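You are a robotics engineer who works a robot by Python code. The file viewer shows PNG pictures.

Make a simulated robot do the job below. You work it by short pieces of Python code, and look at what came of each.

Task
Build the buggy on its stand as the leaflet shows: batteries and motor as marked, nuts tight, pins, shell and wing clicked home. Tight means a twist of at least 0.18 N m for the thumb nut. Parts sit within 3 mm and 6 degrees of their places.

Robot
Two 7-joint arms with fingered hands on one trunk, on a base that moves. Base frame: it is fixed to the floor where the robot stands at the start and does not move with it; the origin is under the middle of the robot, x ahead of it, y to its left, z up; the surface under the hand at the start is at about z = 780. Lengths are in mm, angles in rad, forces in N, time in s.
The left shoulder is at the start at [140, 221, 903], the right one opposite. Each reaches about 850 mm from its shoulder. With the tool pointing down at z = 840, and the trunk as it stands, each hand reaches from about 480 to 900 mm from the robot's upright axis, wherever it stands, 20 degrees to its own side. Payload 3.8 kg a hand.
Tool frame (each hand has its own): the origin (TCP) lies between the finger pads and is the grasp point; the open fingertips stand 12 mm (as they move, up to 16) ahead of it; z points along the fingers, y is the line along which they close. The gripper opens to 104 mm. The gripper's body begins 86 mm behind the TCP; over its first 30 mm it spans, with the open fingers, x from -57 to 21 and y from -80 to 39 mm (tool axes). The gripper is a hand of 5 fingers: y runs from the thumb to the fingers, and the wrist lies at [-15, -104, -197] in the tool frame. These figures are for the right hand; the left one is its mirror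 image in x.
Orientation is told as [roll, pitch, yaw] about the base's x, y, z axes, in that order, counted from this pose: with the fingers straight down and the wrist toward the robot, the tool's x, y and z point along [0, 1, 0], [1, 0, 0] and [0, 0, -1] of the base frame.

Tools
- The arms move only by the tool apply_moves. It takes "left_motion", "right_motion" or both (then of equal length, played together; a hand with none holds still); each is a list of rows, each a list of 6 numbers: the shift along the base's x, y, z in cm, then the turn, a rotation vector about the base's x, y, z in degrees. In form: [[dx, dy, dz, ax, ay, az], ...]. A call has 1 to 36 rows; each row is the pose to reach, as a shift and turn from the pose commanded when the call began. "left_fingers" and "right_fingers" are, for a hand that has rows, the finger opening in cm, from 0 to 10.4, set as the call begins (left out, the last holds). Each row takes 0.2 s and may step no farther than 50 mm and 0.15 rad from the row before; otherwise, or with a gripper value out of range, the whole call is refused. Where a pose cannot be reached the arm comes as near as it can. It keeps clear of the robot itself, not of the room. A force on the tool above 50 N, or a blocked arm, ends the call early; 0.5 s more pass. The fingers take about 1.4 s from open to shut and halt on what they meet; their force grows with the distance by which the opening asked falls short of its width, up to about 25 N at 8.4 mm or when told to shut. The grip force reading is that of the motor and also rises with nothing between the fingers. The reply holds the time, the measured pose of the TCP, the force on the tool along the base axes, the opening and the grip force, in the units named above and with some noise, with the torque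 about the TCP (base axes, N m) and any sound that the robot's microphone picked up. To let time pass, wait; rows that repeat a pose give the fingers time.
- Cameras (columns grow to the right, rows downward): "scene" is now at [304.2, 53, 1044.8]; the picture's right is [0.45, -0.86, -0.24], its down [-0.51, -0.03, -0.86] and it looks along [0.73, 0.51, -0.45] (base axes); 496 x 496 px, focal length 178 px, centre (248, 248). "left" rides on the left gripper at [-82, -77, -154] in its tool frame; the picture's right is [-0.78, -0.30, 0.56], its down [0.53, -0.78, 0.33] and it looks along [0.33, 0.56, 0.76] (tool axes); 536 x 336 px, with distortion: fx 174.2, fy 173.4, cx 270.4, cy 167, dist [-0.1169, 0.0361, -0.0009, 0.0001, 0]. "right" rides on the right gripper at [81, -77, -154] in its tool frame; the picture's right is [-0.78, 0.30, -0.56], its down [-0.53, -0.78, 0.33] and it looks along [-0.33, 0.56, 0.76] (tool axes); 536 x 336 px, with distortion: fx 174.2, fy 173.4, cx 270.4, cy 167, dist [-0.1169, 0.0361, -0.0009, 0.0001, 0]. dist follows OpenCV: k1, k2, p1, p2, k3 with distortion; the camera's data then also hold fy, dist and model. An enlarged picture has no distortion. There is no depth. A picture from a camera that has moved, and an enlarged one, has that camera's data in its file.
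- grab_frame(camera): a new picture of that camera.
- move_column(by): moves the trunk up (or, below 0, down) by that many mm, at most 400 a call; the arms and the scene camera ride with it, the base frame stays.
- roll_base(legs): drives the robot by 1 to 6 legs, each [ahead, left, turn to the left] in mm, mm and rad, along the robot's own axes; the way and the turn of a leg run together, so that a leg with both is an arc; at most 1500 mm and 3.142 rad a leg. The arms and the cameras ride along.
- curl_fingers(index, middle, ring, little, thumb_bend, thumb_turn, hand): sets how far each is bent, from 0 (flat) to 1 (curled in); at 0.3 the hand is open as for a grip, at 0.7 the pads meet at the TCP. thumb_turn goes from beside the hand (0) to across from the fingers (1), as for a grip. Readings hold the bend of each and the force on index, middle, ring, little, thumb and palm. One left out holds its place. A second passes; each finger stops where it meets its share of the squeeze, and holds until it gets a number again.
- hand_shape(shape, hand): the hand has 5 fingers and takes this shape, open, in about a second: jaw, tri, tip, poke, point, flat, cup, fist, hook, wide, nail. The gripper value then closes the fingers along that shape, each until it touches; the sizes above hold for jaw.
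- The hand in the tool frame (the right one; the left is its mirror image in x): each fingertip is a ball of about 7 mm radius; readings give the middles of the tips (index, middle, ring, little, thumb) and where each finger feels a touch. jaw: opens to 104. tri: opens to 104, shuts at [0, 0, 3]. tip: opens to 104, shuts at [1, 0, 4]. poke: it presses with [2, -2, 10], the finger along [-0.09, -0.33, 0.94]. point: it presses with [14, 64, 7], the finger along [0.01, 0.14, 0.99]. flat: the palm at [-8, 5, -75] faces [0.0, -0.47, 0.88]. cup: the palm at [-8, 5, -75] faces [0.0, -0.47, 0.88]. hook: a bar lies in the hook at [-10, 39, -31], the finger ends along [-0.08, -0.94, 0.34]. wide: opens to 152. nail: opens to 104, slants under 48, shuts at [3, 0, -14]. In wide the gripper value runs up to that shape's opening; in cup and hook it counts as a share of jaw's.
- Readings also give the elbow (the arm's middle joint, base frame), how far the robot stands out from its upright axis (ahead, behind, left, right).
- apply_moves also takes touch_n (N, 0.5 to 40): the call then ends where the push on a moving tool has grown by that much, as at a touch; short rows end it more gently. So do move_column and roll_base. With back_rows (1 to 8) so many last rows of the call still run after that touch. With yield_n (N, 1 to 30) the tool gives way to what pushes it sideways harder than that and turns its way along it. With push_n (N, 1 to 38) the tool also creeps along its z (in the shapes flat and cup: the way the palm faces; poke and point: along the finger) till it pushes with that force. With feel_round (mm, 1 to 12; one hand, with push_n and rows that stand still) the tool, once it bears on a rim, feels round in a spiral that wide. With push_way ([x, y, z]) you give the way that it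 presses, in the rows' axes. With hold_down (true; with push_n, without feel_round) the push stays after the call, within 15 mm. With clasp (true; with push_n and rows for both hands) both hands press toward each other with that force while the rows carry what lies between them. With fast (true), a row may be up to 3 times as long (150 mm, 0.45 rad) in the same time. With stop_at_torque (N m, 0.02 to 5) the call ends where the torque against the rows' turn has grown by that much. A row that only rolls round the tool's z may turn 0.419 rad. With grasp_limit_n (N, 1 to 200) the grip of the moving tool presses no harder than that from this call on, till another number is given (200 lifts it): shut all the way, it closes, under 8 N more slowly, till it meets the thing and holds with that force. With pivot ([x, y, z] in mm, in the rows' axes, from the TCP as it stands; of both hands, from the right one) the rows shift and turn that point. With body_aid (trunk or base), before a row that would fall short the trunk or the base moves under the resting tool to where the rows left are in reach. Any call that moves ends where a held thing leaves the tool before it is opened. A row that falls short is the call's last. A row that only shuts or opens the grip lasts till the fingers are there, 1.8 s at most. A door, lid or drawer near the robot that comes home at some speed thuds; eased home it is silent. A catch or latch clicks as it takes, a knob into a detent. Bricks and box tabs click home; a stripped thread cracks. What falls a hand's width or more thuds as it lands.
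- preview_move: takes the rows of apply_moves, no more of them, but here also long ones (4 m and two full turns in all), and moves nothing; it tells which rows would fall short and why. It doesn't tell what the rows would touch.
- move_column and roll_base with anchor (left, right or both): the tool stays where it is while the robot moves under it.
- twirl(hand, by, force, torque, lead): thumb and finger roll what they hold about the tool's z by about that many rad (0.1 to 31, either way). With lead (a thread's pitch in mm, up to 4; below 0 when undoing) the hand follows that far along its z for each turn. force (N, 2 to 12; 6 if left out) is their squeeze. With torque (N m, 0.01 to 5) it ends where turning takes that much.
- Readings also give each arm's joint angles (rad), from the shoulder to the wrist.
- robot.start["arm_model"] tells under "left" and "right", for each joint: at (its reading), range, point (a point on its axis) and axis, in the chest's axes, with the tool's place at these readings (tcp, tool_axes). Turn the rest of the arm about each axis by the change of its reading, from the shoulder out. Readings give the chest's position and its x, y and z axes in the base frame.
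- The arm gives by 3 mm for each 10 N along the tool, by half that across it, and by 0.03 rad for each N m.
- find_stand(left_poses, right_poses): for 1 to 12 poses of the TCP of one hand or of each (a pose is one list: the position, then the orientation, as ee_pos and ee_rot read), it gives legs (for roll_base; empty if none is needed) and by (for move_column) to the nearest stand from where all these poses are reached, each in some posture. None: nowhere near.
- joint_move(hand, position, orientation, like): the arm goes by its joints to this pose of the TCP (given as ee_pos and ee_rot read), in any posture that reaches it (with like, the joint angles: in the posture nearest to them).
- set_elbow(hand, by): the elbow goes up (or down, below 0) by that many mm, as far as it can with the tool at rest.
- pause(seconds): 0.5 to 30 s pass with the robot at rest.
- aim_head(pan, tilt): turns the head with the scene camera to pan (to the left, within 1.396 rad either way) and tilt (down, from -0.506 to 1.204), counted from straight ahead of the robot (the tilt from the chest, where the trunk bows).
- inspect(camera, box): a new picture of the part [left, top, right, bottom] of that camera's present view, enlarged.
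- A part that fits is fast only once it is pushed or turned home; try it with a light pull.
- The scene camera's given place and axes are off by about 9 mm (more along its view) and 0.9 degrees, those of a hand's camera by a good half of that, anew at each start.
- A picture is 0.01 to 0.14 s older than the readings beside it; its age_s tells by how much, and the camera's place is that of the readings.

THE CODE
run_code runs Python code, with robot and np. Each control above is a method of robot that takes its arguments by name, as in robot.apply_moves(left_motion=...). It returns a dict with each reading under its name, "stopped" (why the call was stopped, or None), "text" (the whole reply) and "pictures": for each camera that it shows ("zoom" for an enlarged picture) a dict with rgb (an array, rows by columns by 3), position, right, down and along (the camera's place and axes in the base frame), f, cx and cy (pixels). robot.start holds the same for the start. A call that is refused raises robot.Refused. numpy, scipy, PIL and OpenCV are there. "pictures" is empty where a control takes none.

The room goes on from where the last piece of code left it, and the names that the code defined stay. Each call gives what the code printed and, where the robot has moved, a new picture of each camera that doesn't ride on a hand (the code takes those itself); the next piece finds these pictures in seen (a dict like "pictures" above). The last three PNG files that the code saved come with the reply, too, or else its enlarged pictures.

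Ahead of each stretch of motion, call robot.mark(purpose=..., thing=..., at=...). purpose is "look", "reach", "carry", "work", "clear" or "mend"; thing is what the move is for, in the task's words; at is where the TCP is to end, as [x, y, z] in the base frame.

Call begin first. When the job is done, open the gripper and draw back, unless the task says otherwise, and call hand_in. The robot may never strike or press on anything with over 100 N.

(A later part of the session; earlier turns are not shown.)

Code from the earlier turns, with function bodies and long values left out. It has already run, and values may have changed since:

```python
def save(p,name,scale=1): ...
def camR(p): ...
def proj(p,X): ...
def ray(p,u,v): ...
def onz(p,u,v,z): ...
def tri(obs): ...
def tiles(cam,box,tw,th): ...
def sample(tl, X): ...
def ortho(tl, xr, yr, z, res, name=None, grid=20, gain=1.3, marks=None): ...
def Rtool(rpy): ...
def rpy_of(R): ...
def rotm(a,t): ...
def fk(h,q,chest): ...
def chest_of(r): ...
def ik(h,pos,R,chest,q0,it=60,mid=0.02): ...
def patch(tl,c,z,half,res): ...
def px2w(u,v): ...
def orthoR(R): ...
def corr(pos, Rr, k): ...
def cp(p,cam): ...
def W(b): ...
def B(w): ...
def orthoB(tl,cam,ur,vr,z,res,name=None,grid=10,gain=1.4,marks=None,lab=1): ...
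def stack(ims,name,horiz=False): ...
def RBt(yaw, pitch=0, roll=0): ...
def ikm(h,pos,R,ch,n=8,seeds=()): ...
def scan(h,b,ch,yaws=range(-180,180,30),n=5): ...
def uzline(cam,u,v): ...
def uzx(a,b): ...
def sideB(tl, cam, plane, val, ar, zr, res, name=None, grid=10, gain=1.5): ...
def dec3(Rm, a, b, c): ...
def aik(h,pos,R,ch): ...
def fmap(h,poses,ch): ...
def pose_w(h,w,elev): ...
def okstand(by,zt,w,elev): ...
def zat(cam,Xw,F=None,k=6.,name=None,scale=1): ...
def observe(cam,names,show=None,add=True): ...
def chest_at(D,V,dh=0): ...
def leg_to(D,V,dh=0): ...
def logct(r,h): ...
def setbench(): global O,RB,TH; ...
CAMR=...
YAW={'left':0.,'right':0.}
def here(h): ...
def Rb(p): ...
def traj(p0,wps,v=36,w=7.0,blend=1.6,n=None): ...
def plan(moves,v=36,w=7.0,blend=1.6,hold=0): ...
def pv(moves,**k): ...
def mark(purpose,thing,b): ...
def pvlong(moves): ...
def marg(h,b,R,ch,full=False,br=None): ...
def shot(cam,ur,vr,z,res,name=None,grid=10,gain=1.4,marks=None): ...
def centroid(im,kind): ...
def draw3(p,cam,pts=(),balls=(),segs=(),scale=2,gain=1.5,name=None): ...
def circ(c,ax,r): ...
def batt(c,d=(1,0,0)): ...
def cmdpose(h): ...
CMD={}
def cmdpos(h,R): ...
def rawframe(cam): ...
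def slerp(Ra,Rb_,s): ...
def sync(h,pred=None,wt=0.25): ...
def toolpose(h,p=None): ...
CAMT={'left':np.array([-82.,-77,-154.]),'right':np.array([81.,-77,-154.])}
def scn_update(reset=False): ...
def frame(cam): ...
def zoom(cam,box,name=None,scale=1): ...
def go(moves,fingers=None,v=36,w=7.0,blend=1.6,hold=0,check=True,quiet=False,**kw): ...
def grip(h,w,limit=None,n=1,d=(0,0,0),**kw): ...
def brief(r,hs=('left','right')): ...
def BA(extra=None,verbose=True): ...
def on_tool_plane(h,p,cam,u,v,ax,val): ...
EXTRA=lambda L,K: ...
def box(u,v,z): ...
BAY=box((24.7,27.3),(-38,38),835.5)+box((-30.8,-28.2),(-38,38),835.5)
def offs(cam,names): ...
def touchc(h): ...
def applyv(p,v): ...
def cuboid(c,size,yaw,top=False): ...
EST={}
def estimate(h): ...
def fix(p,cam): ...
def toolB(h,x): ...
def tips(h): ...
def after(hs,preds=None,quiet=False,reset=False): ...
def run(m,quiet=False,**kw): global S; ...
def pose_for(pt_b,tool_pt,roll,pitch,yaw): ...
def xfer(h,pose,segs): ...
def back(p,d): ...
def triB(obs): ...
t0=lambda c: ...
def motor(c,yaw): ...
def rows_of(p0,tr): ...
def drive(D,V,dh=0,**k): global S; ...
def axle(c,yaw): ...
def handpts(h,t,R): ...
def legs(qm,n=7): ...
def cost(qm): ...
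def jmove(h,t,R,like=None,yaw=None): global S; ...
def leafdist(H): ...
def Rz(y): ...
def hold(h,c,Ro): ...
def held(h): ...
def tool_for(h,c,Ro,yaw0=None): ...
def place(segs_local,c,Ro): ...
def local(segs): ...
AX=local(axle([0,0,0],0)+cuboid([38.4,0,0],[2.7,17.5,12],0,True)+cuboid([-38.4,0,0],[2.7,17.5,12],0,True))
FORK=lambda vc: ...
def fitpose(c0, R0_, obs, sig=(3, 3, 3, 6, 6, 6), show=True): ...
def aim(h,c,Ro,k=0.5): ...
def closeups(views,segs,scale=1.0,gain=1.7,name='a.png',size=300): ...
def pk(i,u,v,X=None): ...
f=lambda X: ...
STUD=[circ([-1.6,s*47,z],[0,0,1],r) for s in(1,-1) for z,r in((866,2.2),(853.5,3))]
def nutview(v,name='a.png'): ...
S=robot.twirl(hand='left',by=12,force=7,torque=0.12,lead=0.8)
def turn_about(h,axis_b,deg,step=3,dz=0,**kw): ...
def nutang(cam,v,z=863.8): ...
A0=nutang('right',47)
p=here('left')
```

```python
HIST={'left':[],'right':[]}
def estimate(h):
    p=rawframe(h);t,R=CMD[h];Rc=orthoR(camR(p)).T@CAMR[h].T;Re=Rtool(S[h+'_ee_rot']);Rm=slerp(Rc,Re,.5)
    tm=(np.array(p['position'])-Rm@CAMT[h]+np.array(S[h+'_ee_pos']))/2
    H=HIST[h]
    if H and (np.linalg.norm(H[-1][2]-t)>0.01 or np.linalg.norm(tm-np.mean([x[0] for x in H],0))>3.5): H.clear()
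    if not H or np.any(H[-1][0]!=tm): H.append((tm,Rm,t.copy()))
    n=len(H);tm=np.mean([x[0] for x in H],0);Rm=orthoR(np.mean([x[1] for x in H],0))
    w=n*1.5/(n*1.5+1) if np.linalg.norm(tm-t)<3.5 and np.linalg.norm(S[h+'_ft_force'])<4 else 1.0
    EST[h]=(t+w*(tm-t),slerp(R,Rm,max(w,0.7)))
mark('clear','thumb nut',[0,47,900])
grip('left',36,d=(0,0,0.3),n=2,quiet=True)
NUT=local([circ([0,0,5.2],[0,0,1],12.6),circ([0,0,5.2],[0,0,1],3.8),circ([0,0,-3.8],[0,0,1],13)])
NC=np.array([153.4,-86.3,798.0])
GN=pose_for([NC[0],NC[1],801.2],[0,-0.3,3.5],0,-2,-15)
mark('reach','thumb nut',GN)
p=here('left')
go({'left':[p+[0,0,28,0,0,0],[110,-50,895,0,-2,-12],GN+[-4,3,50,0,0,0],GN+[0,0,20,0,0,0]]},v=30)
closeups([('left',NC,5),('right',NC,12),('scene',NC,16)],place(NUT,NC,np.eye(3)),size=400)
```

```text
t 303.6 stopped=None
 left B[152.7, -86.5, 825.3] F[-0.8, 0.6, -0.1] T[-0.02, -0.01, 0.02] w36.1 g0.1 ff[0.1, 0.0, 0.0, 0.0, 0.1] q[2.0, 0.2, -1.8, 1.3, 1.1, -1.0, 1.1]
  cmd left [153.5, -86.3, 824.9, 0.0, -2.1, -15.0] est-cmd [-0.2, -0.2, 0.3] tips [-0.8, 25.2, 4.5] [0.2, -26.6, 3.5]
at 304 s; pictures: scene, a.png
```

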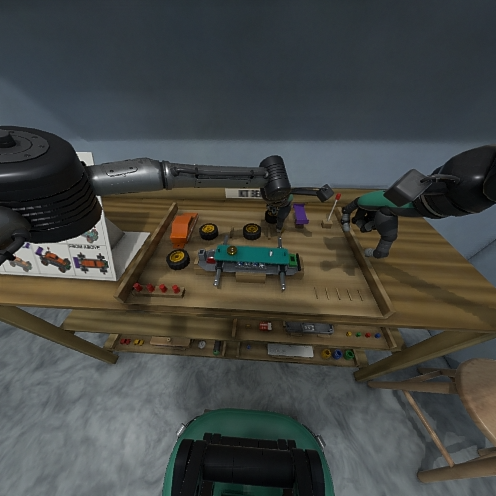

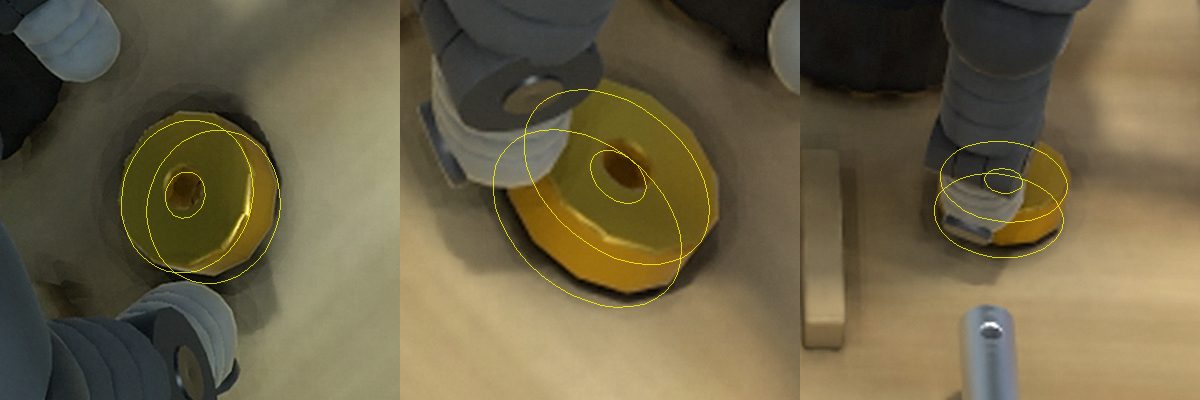

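```python
NC=np.array([154.2,-86.6,799.3])
GN=pose_for([NC[0],NC[1],801.4],[0,-0.3,3.5],0,-2,-15)
go({'left':[GN]},v=10,blend=1,quiet=True)
grip('left',0,limit=8,n=2)
assert S['left_finger forces'][4]>2.5
hold('left',NC,np.eye(3))
TN=tool_for('left',[-1.6,-47,876],Rz(15),0);print(TN)
mark('carry','thumb nut',TN)
p=here('left')
go({'left':[p+[0,0,30,0,0,0],[125,-78,885,0,-2,-12],TN+[20,-5,22,0,0,0],TN+[0,0,12,0,0,0],TN]},v=30)
c,Ro=held('left');print(c)
closeups([('left',c-[0,0,2],7),('right',c-[0,0,6],7),('scene',c-[0,0,4],16)],place(NUT,c,Ro)+STUD,size=410)
```

```text
t 306.2 stopped=None
 left B[154.5, -87.5, 805.6] F[-0.7, 0.3, 3.3] T[-0.01, 0.08, -0.03] w19.3 g7.7 ff[7.2, 0.1, 0.0, 0.1, 10.3] q[1.9, 0.2, -1.9, 1.3, 1.1, -0.9, 1.1]
 left_mean force: [-0.98, 0.16, 3.16] | left_touch: [[-0.1, 9.0, 4.2], -, -, -, [-2.0, -17.5, 5.7]] | right_mean force: [-0.06, -0.02, -0.21]
  cmd left [154.5, -86.5, 805.0, -0.0, -2.1, -15.0] est-cmd [-0.1, -0.3, 0.5] tips [-1.1, 13.5, 3.9] [-0.3, -20.5, 2.9]
[ -1.36249868 -47.15793448 882.22967466  -0.00996794  -2.15283855   0.0257471 ]
t 308.5 stopped=None
 left B[-1.1, -47.2, 881.2] F[0.5, 0.3, 0.0] T[-0.01, 0.01, -0.01] w18.8 g7.9 ff[7.4, 0.1, 0.1, 0.0, 7.4] q[2.2, 0.4, -1.8, 2.0, 1.1, -1.4, 1.7]
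 left_touch: [[-0.6, 9.7, 3.9], -, -, -, [-1.0, -15.1, 3.4]]
  cmd left [-1.4, -47.2, 882.0, -0.0, -2.1, -0.0] est-cmd [0.1, -0.2, -0.5] tips [-1.1, 13.5, 3.9] [-0.3, -20.5, 2.9]
[ -1.5493719  -47.17507446 875.29937979]
at 309 s; pictures: scene, a.png
```

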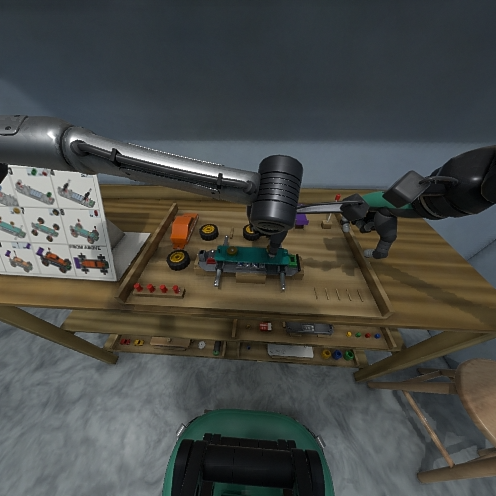

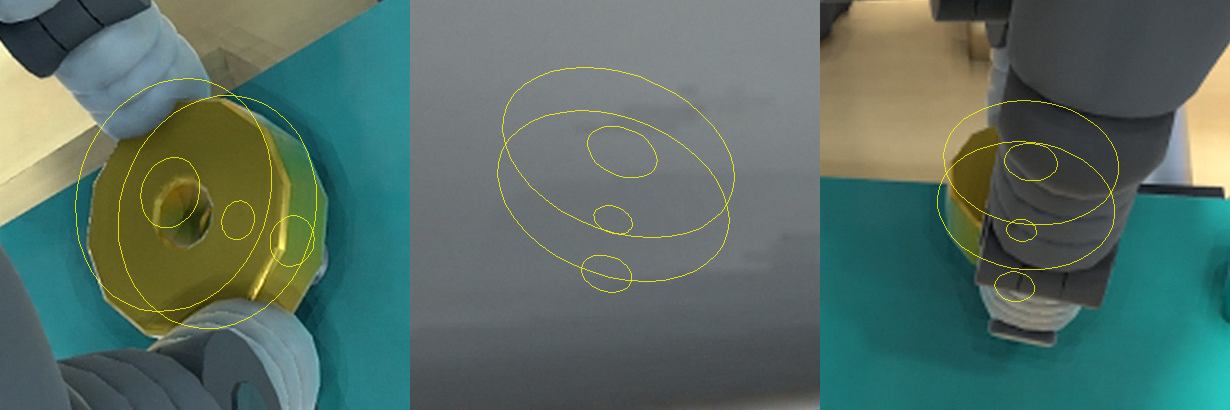

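```python
c1,R1=fitpose(c,Ro,[pk(0,182,212,[0,0,5.2])],sig=(3,3,.5,.01,.01,.01))
DECK=local(cuboid([0,0,0],[178,48,4],0,True)+[circ([s*80,0,2],[0,0,1],2.5) for s in(1,-1)]+[circ([s*80,0,15.2],[0,0,1],1.5) for s in(1,-1)])
CAR=lambda:place(DECK,[-1.6,0,851.5],Rz(90))+place(AX,[-1.6,75,831.5],Rz(0))[2:]+place(AX,[-1.6,-75,831.5],Rz(0))[2:]+STUD
closeups([('left',[-1.6,-80,858],6),('left',[-1.6,47,864],8),('left',[-76,-75,836],8),('left',[73,-75,836],8)],CAR(),size=300,name='a.png')
closeups([('scene',[-1.6,-80,858],14),('scene',[-1.6,47,864],14),('scene',[-76,-75,836],14),('scene',[-76,75,836],14)],CAR(),size=300,name='b.png')
```

```text
fit [ -4.2 -47.7 875.3] delta [-2.7 -0.6 -0.   0.  -0.   0. ] res [0.1]
at 309 s; pictures: a.png, b.png
```

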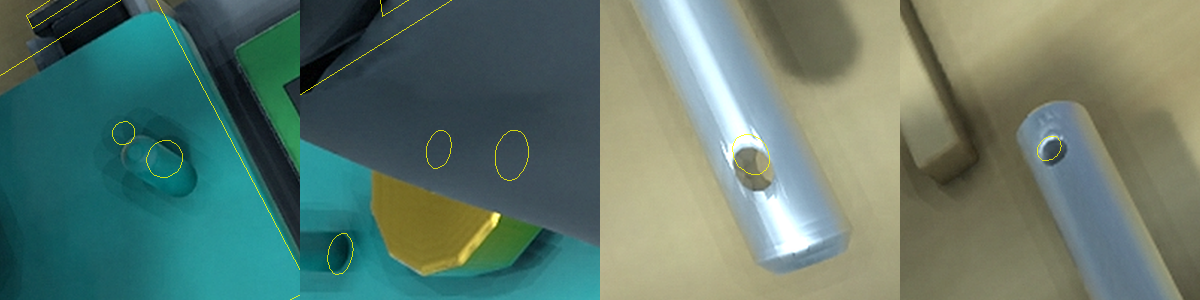

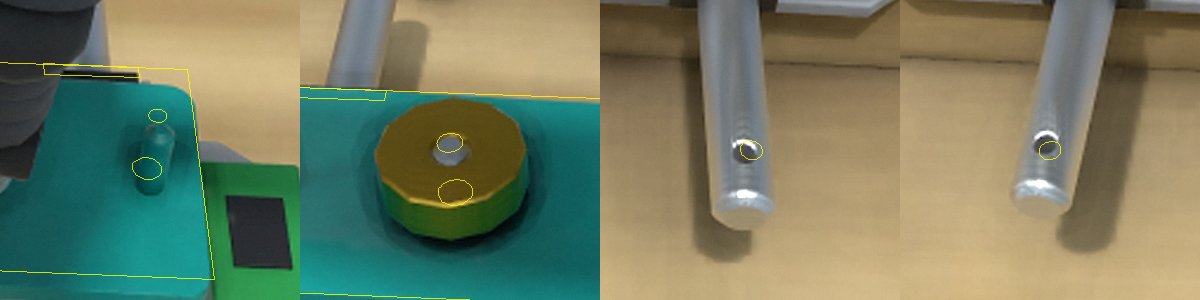

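```python
hold('left',c1,R1)
p=here('left');dp=np.array([2.1,0.7,0,0,0,0])
go({'left':[p+dp+[0,0,-1,0,0,0],p+dp+[0,0,-17,0,0,0]]},v=2,blend=0.5,touch_n=2.5)
c,Ro=held('left');print(c)
nutview(-47)
```

```text
t 310.1 stopped=stopped in row 5 (left hand): the force on the tool changed by as much as was asked; the commanded pose now lies on the row's line, as far along as the tool got
 left B[2.3, -47.0, 877.8] F[-0.1, 0.7, 0.2] T[-0.02, 0.02, -0.03] w18.7 g8.1 ff[7.4, 0.0, 0.0, 0.0, 7.4] q[2.2, 0.4, -1.8, 2.0, 1.1, -1.4, 1.7]
 left_touch: [[1.0, 9.7, 3.8], -, -, -, [-1.1, -14.9, 2.6]] | stopped in row 5 (left hand): the force on the tool changed by as much as was asked; the commanded pose now lies on the row's line, as far along as the tool got
  cmd left [0.7, -46.5, 877.7, -0.0, -2.1, -0.0] est-cmd [0.6, -0.5, 0.4] tips [-1.1, 13.5, 3.9] [-0.3, -20.5, 2.9]
[ -1.61943183 -47.33296976 871.8325891 ]
at 310 s; pictures: scene, a.png
```

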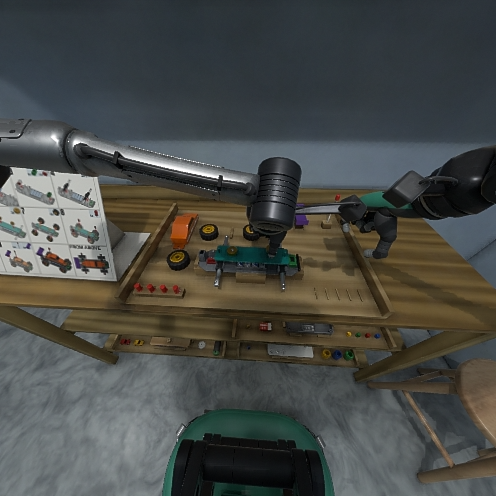

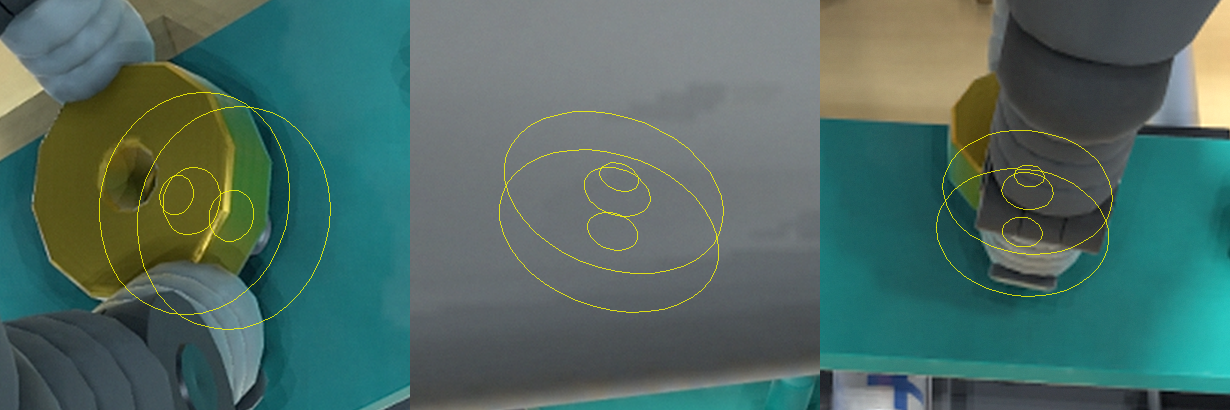

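```python
p=here('left');dp=np.array([-0.95,0,0,0,0,0])
go({'left':[p+dp+[0,0,0.4,0,0,0],p+dp+[0,0,-13,0,0,0]]},v=1.6,blend=0.5,touch_n=2.5)
c,Ro=held('left');print(c)
nutview(-47)
```

```text
t 312.4 stopped=stopped in row 9 (left hand): the force on the tool changed by as much as was asked; the commanded pose now lies on the row's line, as far along as the tool got
 left B[0.8, -46.2, 869.9] F[1.9, -0.6, 1.2] T[0.03, 0.01, 0.03] w18.3 g8.2 ff[8.6, 0.0, 0.0, 0.1, 7.0] q[2.1, 0.4, -1.8, 2.0, 1.1, -1.4, 1.7]
 left_touch: [[0.2, 9.8, 4.5], -, -, -, [-1.8, -14.1, 2.9]] | stopped in row 9 (left hand): the force on the tool changed by as much as was asked; the commanded pose now lies on the row's line, as far along as the tool got
  cmd left [-0.2, -46.5, 869.6, -0.0, -2.1, -0.1] est-cmd [0.3, 0.1, 0.1] tips [-1.1, 13.5, 3.9] [-0.3, -20.5, 2.9]
[ -2.87181861 -46.83196017 863.38499907]
at 312 s; pictures: scene, a.png
```

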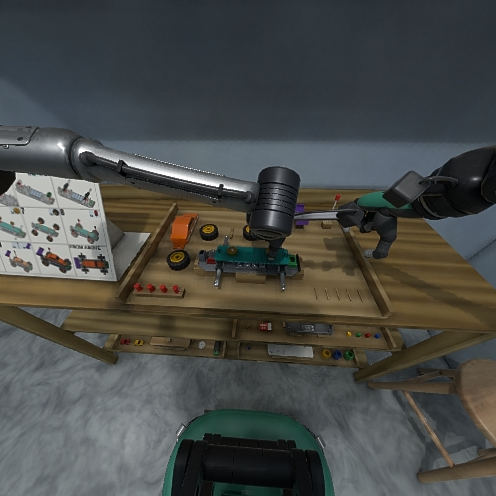

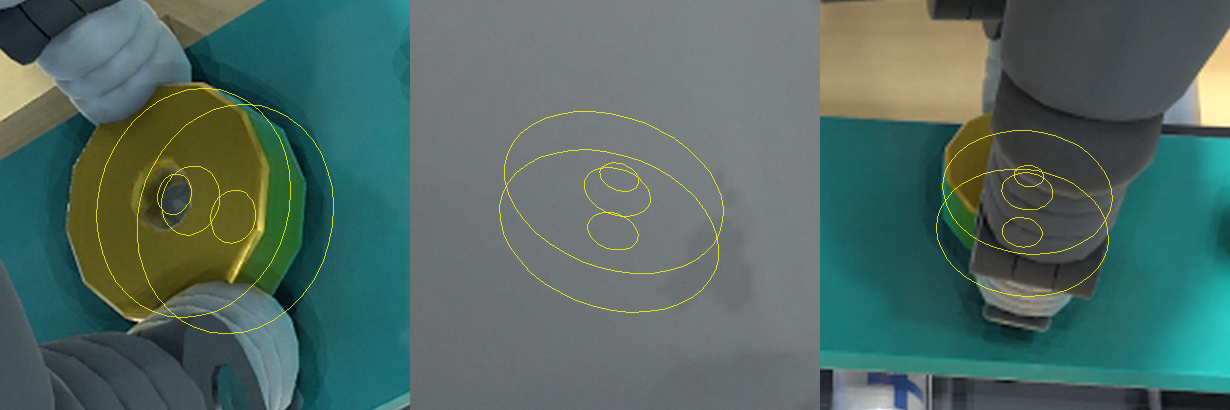

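```python
mark('work','thumb nut',[-2,-47,865])
S=robot.twirl(hand='left',by=18,force=7,torque=0.06,lead=1.0);after(['left'])
nutview(-47)
```

```text
t 367.8 stopped=None
 left B[-0.7, -47.2, 866.9] F[0.7, -0.2, 0.6] T[0.02, -0.0, 0.02] w28.1 g0.1 ff[0.0, 0.0, 0.0, 0.0, 0.0] q[2.1, 0.4, -1.8, 2.0, 1.1, -1.4, 1.7]
 fingers rolled: 18.012 | strokes: 28
  cmd left [-0.1, -46.5, 867.0, -0.0, -2.1, -0.1] est-cmd [-0.2, -0.6, 0.1] tips [-1.1, 19.6, 4.1] [-0.3, -24.1, 3.2]
at 368 s; pictures: scene, a.png
```

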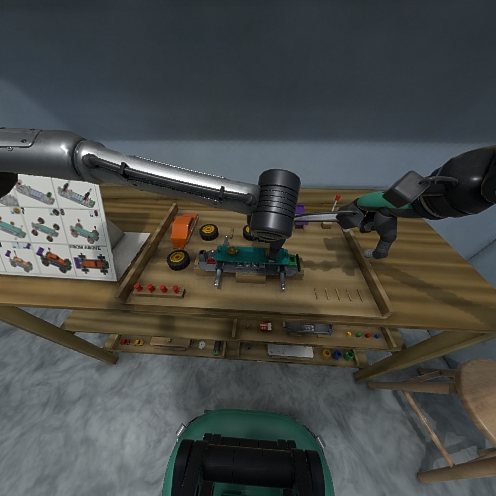

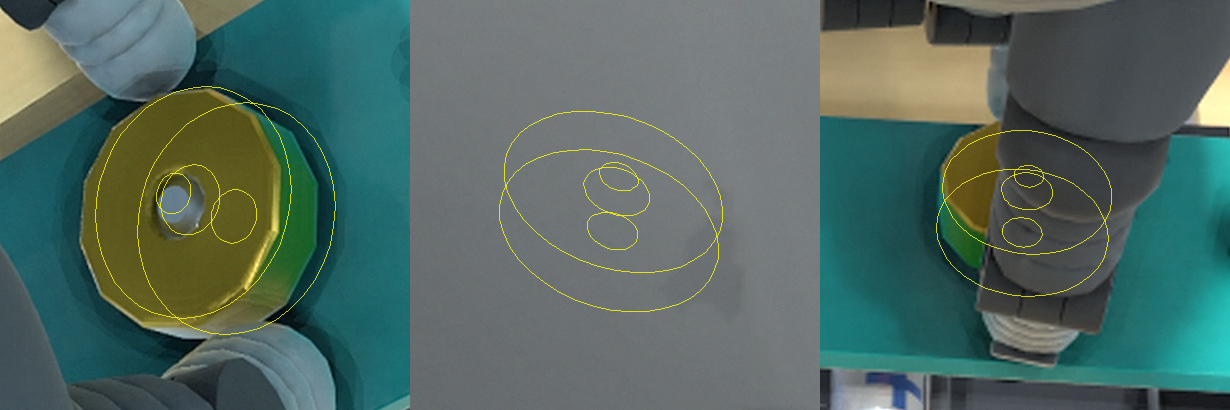

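```python
S=robot.twirl(hand='left',by=11,force=7,torque=0.06,lead=0.9);after(['left'])
nutview(-47)
```

```text
t 386.7 stopped=the twist at the wrist rose to the torque asked for
 left B[0.1, -47.7, 867.3] F[-0.9, 0.5, 0.8] T[0.02, 0.02, 0.01] w23.9 g0.2 ff[0.0, 0.0, 0.0, 0.0, 1.0] q[2.1, 0.4, -1.8, 2.0, 1.1, -1.4, 1.7]
 left_mean force: [0.17, -0.01, 0.15] | left_touch: [-, -, -, -, [5.4, -25.6, 12.0]] | right_mean force: [-0.02, -0.11, -0.01] | fingers rolled: 5.166 | strokes: 8 | stopped: the twist at the wrist rose to the torque asked for
  cmd left [-0.3, -47.0, 866.3, -0.1, -2.0, -0.2] est-cmd [-0.4, -0.4, 0.7] tips [-8.4, 16.9, 3.5] [8.4, -21.6, 2.9]
at 387 s; pictures: scene, a.png
```

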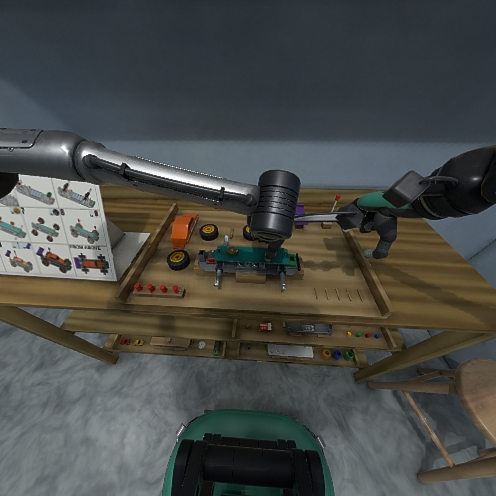

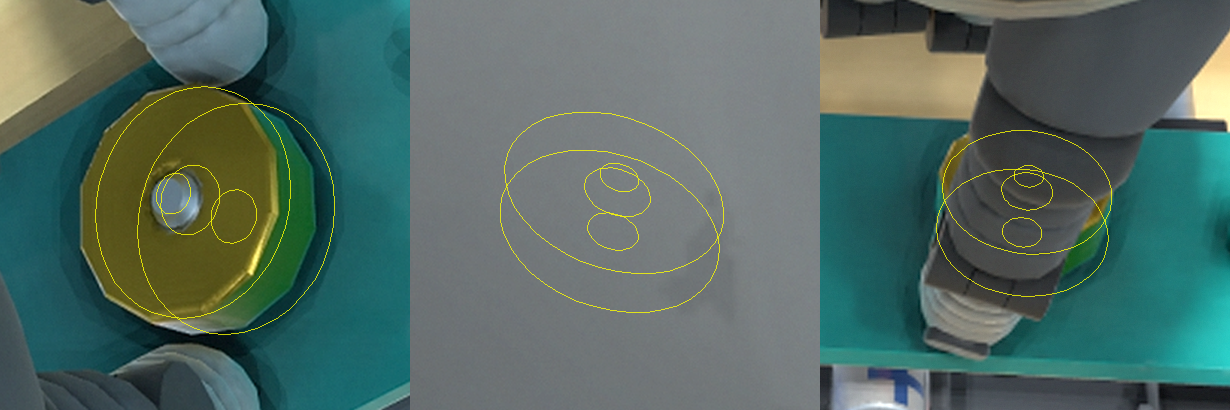

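```python
grip('left',30,d=(0,0.2,0.3),n=1,quiet=True)
grip('left',0,limit=13,n=5)
assert min(S['left_finger forces'][0],S['left_finger forces'][4])>8
turn_about('left',[-2.3,-46.8],-48,step=2.5,stop_at_torque=0.24)
nutview(-47)
```

```text
t 389.2 stopped=None
 left B[0.5, -47.8, 866.9] F[0.8, -0.6, 0.3] T[-0.0, -0.01, -0.02] w19.4 g13.3 ff[11.6, 0.0, 0.1, 0.1, 11.0] q[2.1, 0.4, -1.8, 2.0, 1.1, -1.4, 1.7]
 left_mean force: [0.6, -0.15, 0.07] | left_touch: [[0.5, 11.6, 4.0], -, -, -, [-0.8, -13.5, 3.2]] | right_mean force: [0.11, -0.09, 0.03]
  cmd left [-0.2, -46.7, 866.6, -0.0, -2.1, -0.2] est-cmd [-0.2, -0.6, 0.2] tips [0.5, 14.6, 5.0] [0.9, -18.7, 3.1]
t 395.9 stopped=None
 left B[-2.4, -49.8, 865.5] F[-2.2, -3.1, 0.1] T[-0.04, -0.01, 0.06] w19.5 g13.7 ff[11.9, 0.0, 0.0, 0.0, 11.2] q[2.1, 0.6, -1.8, 2.0, 1.3, -0.8, 0.7]
 left_touch: [[-0.6, 10.6, 4.4], -, -, -, [2.2, -13.3, 1.6]]
  cmd left [-1.2, -47.8, 866.4, -0.1, -2.1, -48.2] est-cmd [-0.9, -1.3, -0.2] tips [-1.8, 13.6, 3.6] [1.5, -18.3, 1.8]
at 396 s; pictures: scene, a.png
```

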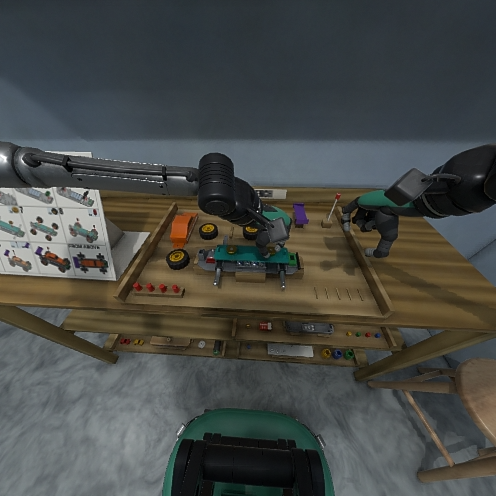

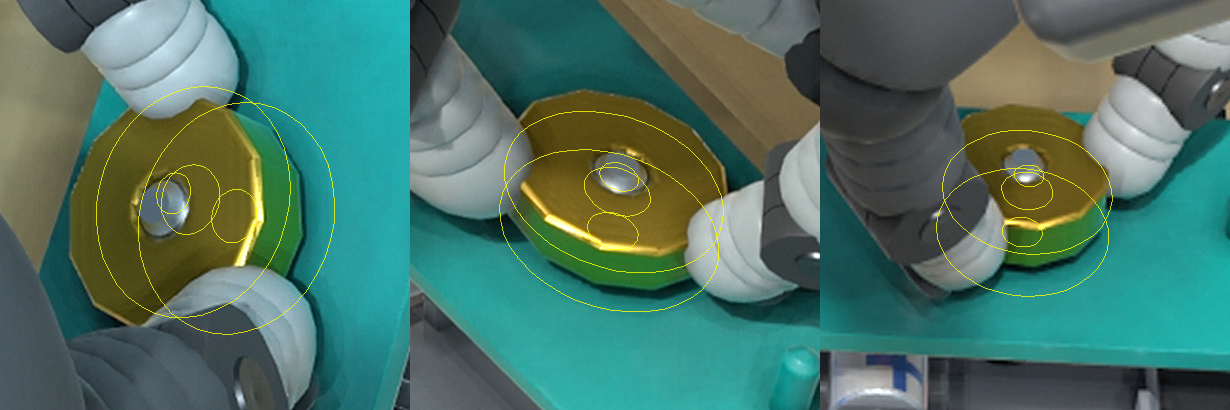

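```python
draw3(zat('scene',W([0,0,840]),k=4.4),'scene',segs=CAR()+BAY+box((-49,-38),(-36,36),825),scale=1.7,name='b.png')
grip('left',31,n=1,quiet=True)
G=np.array([-0.6,-46.6,866.6,0,-2.1,6])
go({'left':[G]},w=8,quiet=True)
grip('left',0,limit=13,n=4)
assert min(S['left_finger forces'][0],S['left_finger forces'][4])>8
turn_about('left',[-2.6,-47.2],-54,step=3,stop_at_torque=0.24)
nutview(-47)
```

```text
t 401.9 stopped=None
 left B[-0.7, -46.4, 866.3] F[-0.1, 1.1, -0.1] T[-0.0, 0.04, 0.02] w19.1 g12.7 ff[11.9, 0.0, 0.0, 0.0, 11.8] q[2.1, 0.3, -1.8, 2.0, 1.1, -1.4, 1.8]
 left_mean force: [0.03, 0.11, 0.2] | left_touch: [[-0.7, 11.0, 3.8], -, -, -, [-0.4, -12.4, 3.1]] | right_mean force: [0.09, 0.08, -0.03]
  cmd left [-0.7, -46.6, 866.5, -0.0, -2.2, 6.0] est-cmd [-0.1, 0.5, -0.1] tips [-0.7, 15.4, 4.3] [-1.5, -17.7, 2.6]
t 407.0 stopped=None
 left B[-0.7, -47.1, 867.7] F[-1.5, 1.6, -0.2] T[-0.03, -0.0, 0.21] w20.3 g12.9 ff[12.6, 0.1, 0.0, 0.0, 14.9] q[2.1, 0.6, -1.8, 2.0, 1.3, -0.8, 0.7]
 left_touch: [[-0.9, 11.1, 2.8], -, -, -, [-0.4, -14.1, 3.1]]
  cmd left [-0.6, -48.7, 866.6, -0.0, -2.2, -48.0] est-cmd [0.0, 1.2, 0.6] tips [0.3, 14.4, 3.4] [-1.8, -19.6, 4.2]
at 407 s; pictures: scene, b.png, a.png
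```

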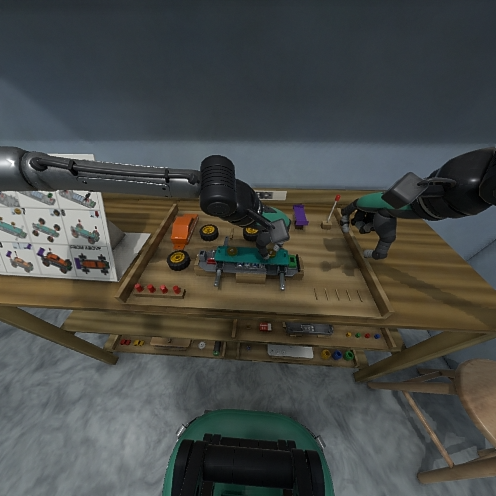

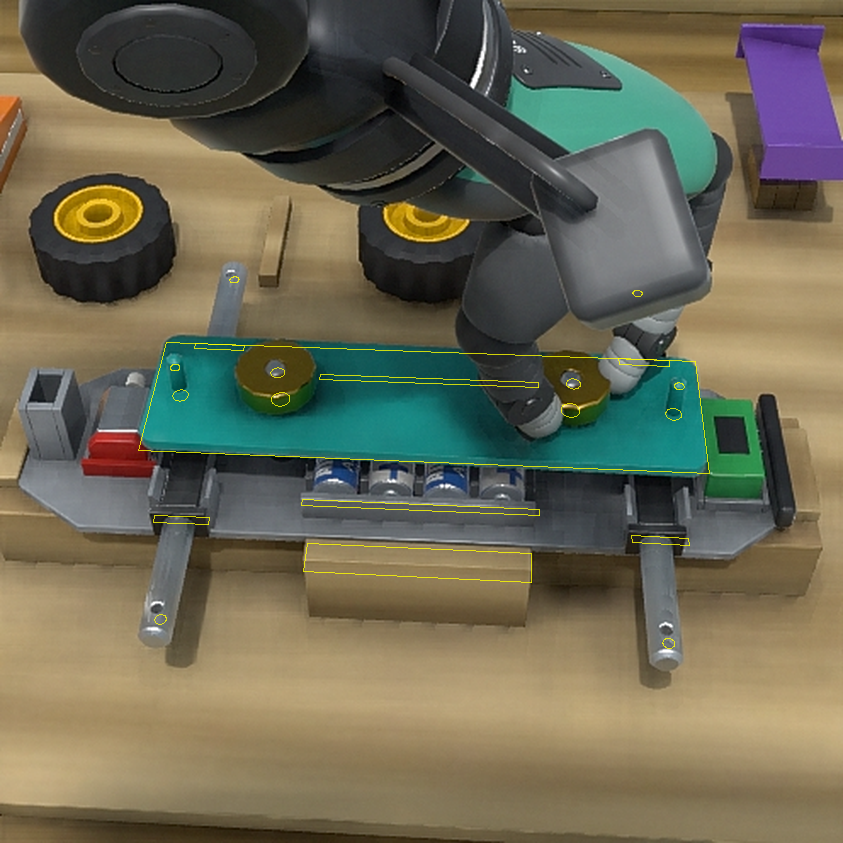

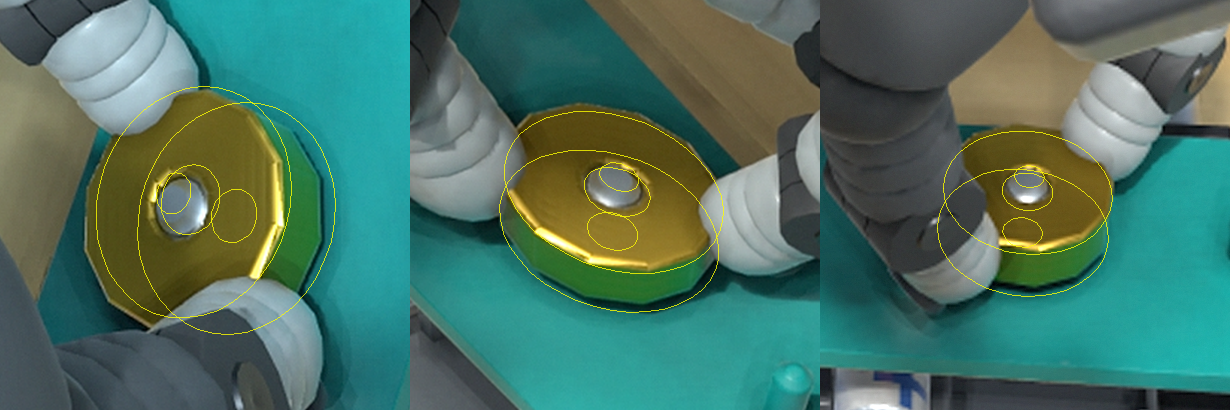

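```python
A0=nutang('right',-47)
turn_about('left',[-2.3,-46.8],-12,step=1.5,stop_at_torque=0.07)
stack([A0,nutang('right',-47)],'a.png',True)
```

```text
t 409.2 stopped=None
 left B[-2.7, -50.5, 868.0] F[-5.5, -1.5, 0.8] T[0.03, 0.01, 0.13] w20.5 g13.5 ff[9.5, 0.0, 0.0, 0.1, 13.9] q[2.1, 0.6, -1.8, 1.9, 1.5, -0.7, 0.3]
 left_touch: [[0.2, 11.0, 2.8], -, -, -, [3.1, -13.9, 2.8]]
  cmd left [-0.9, -49.0, 866.5, -0.0, -2.2, -60.0] est-cmd [-2.2, -1.4, 1.2] tips [0.2, 13.6, 2.1] [1.4, -17.6, 1.8]
at 409 s; pictures: scene, a.png
```

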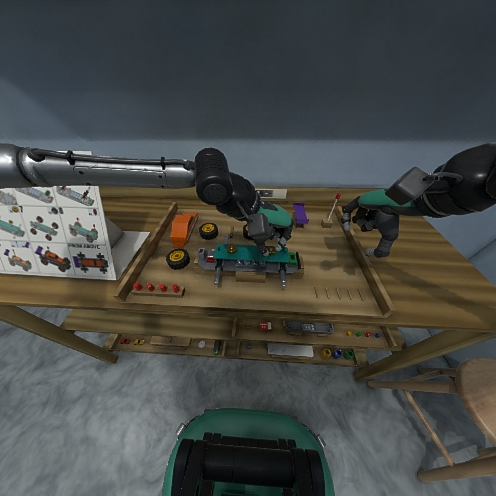

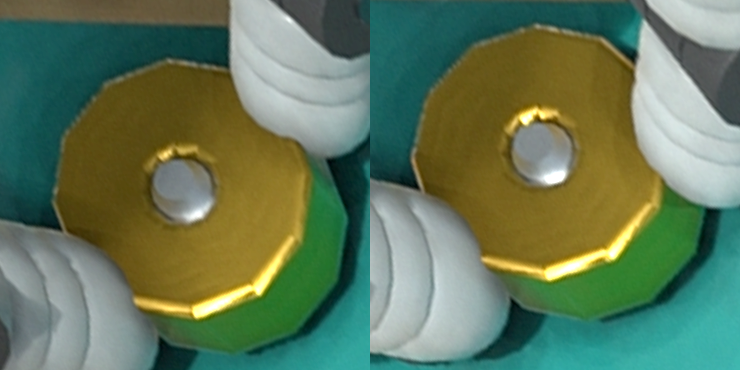

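```python
p=here('left');go({'left':[p+[-3.2,-0.6,0,0,0,1]]},v=2,blend=1)
grip('left',31,n=1,quiet=True)
G=np.array([-0.6,-46.6,866.5,0,-2.1,6])
go({'left':[G]},w=8,quiet=True)
A0=nutang('right',-47)
grip('left',0,limit=15,n=4)
turn_about('left',[-2.3,-46.8],-30,step=2,stop_at_torque=0.24)
stack([A0,nutang('right',-47)],'a.png',True)
nutview(-47,'b.png')
```

```text
t 410.0 stopped=None
 left B[-5.2, -50.3, 867.5] F[-2.9, -2.3, 0.5] T[0.04, -0.01, 0.11] w20.5 g12.9 ff[9.7, 0.1, 0.0, 0.1, 12.3] q[2.1, 0.6, -1.8, 2.0, 1.5, -0.7, 0.4]
 left_touch: [[1.2, 9.9, 3.3], -, -, -, [5.4, -12.8, 3.5]]
  cmd left [-4.1, -49.5, 866.6, -0.0, -2.2, -59.0] est-cmd [-0.4, -0.8, 0.3] tips [-1.5, 14.4, 3.2] [2.1, -17.6, 2.3]
t 415.6 stopped=None
 left B[0.1, -47.0, 867.1] F[-0.6, -0.4, -0.4] T[-0.01, 0.06, 0.0] w20.9 g14.5 ff[12.3, 0.0, 0.0, 0.0, 13.1] q[2.1, 0.3, -1.8, 2.0, 1.1, -1.4, 1.8]
 left_mean force: [-0.51, -0.06, 0.08] | left_touch: [[-1.0, 11.1, 2.8], -, -, -, [0.0, -12.7, 2.8]] | right_mean force: [0.2, 0.07, -0.18]
  cmd left [-0.6, -46.4, 866.4, 0.1, -2.1, 6.0] est-cmd [0.2, -0.5, 0.4] tips [-0.7, 15.3, 2.9] [-0.3, -17.3, 2.6]
t 421.0 stopped=None
 left B[-2.6, -49.7, 867.1] F[-2.4, -5.8, 0.3] T[0.0, 0.01, 0.15] w19.8 g15.0 ff[12.4, 0.0, 0.0, 0.1, 15.5] q[2.1, 0.5, -1.9, 2.0, 1.1, -1.1, 1.3]
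 left_touch: [[-1.1, 11.3, 4.5], -, -, -, [0.1, -13.0, 3.1]]
  cmd left [-0.8, -47.4, 866.6, 0.1, -2.1, -24.0] est-cmd [-1.1, -3.1, -0.3] tips [-2.1, 15.4, 4.4] [-1.8, -16.8, 3.6]
at 421 s; pictures: scene, a.png, b.png
```

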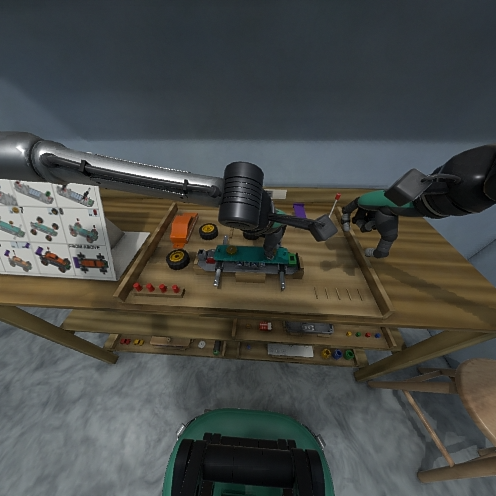

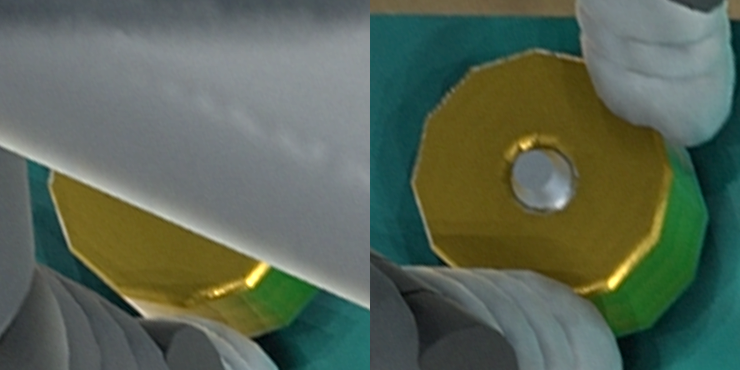

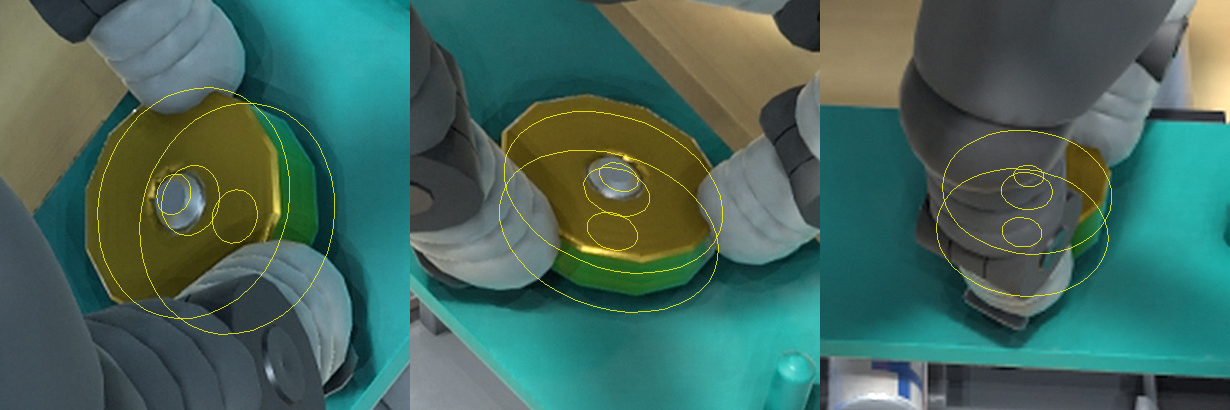

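```python
mark('mend','thumb nut',[-2,-47,848])
grip('left',33,n=1,d=(0,0,2),quiet=True)
S=robot.hand_shape(shape='nail',hand='left');after(['left'],quiet=True)
go({'left':[[-1.8,-46.8,866,0,0,7]]},fingers={'left':36},w=4,hold=2)
t=np.array(S['left_fingertips'])[[0,4]];print(t)
go({'left':[[-2.2-t[:,1].mean(),-46.8-t[:,0].mean(),853,0,0,7]]},v=8,blend=1,quiet=True)
p=here('left');go({'left':[p+[0,0,-9,0,0,0]]},v=1.6,blend=0.5,touch_n=2.5)
print([B(x).round(1) for x in tips('left')]);nutview(-47,'b.png')
```

```text
t 425.5 stopped=None
 left B[-1.3, -46.3, 865.3] F[-0.3, -0.6, -0.1] T[-0.02, -0.04, 0.02] w35.5 g0.1 ff[0.0, 0.0, 0.1, 0.1, 0.0] q[2.1, 0.3, -1.8, 1.9, 1.1, -1.4, 1.8]
 left_mean force: [-0.07, -0.15, 0.03] | right_mean force: [0.0, -0.01, -0.23]
  cmd left [-1.8, -46.8, 866.1, -0.0, 0.0, 7.0] est-cmd [0.3, 0.0, -0.1] tips [-2.2, 25.4, -13.9] [-1.3, -26.8, -15.6]
[[ -2.2  25.4 -13.9]
 [ -1.3 -26.8 -15.6]]
t 428.6 stopped=stopped in row 7 (left hand): the force on the tool changed by as much as was asked; the commanded pose now lies on the row's line, as far along as the tool got
 left B[-1.1, -44.7, 845.6] F[1.2, 0.9, 2.3] T[-0.02, -0.02, -0.02] w36.3 g0.1 ff[2.1, 0.0, 0.1, 0.0, 0.1] q[2.1, 0.3, -1.9, 2.0, 1.1, -1.4, 1.8]
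 left_touch: [[-5.6, 22.1, -6.9], -, -, -, -] | stopped in row 7 (left hand): the force on the tool changed by as much as was asked; the commanded pose now lies on the row's line, as far along as the tool got
  cmd left [-1.5, -45.1, 846.0, -0.0, 0.0, 7.0] est-cmd [0.1, -0.3, 0.3] tips [-2.2, 25.4, -13.9] [-1.3, -26.8, -15.6]
[array([ 24.1, -44.4, 860.2]), array([-27.8, -49.8, 861.9])]
at 429 s; pictures: scene, b.png
```

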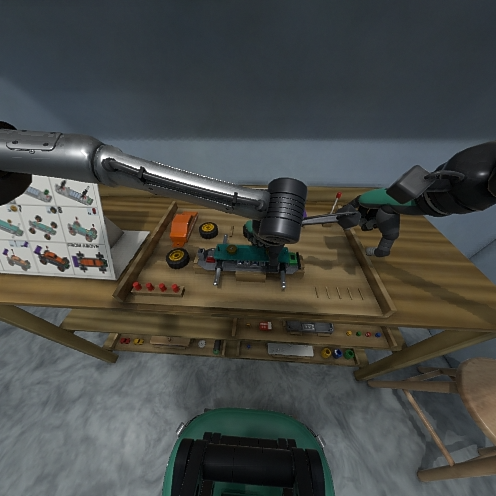

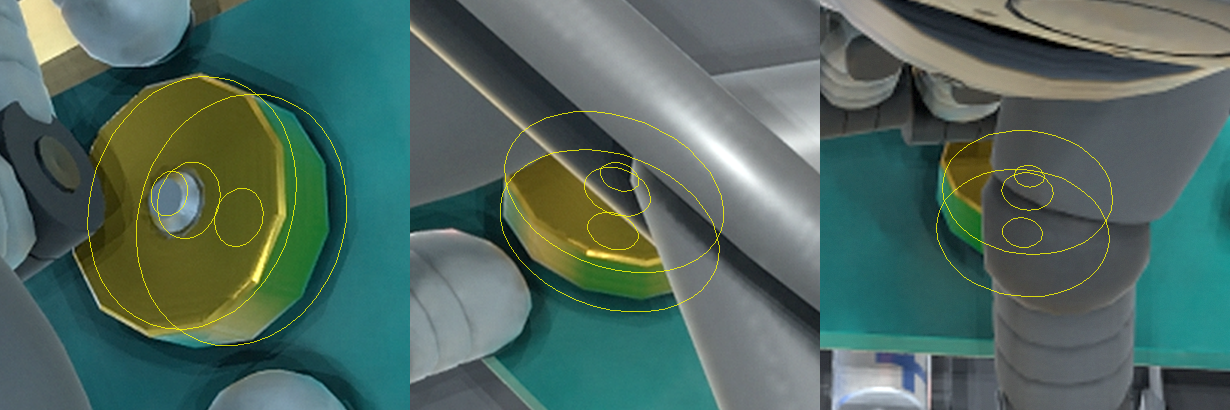

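```python
p=here('left');go({'left':[p+[0,0,0.9,0,-1,0]]},v=2,blend=0.6,quiet=True)
grip('left',0,limit=18,n=5)
assert min(S['left_finger forces'][0],S['left_finger forces'][4])>9
mark('work','thumb nut',[-2,-47,847])
turn_about('left',[-2.2,-46.8],-30,step=2,stop_at_torque=0.24)
nutang('right',-47).save('a.png');nutview(-47,'b.png')
```

```text
t 431.3 stopped=None
 left B[-1.7, -44.5, 846.6] F[-0.4, 0.9, 0.6] T[-0.01, -0.04, 0.07] w16.7 g18.0 ff[16.7, 0.0, 0.0, 0.1, 17.0] q[2.1, 0.3, -1.9, 2.0, 1.1, -1.4, 1.8]
 left_mean force: [-0.19, 0.16, 0.39] | left_touch: [[-4.3, 11.0, -13.9], -, -, -, [-2.3, -12.7, -15.5]] | right_mean force: [-0.05, -0.02, 0.28]
  cmd left [-1.5, -45.0, 847.0, -0.1, -0.9, 7.0] est-cmd [0.1, 0.0, -0.0] tips [-4.1, 14.3, -13.1] [-3.0, -18.4, -15.8]
t 436.0 stopped=None
 left B[-1.9, -49.5, 846.4] F[-0.1, -8.1, -0.5] T[0.12, -0.01, 0.12] w15.3 g17.5 ff[17.1, 0.0, 0.0, 0.1, 17.0] q[2.1, 0.5, -1.9, 2.0, 1.1, -1.1, 1.3]
 left_touch: [[-2.1, 9.6, -14.2], -, -, -, [-2.5, -11.7, -15.0]]
  cmd left [-0.9, -45.5, 847.0, -0.1, -0.9, -23.0] est-cmd [-1.3, -4.2, -0.7] tips [-3.0, 14.4, -14.1] [-4.5, -16.6, -14.8]
at 436 s; pictures: scene, a.png, b.png
```

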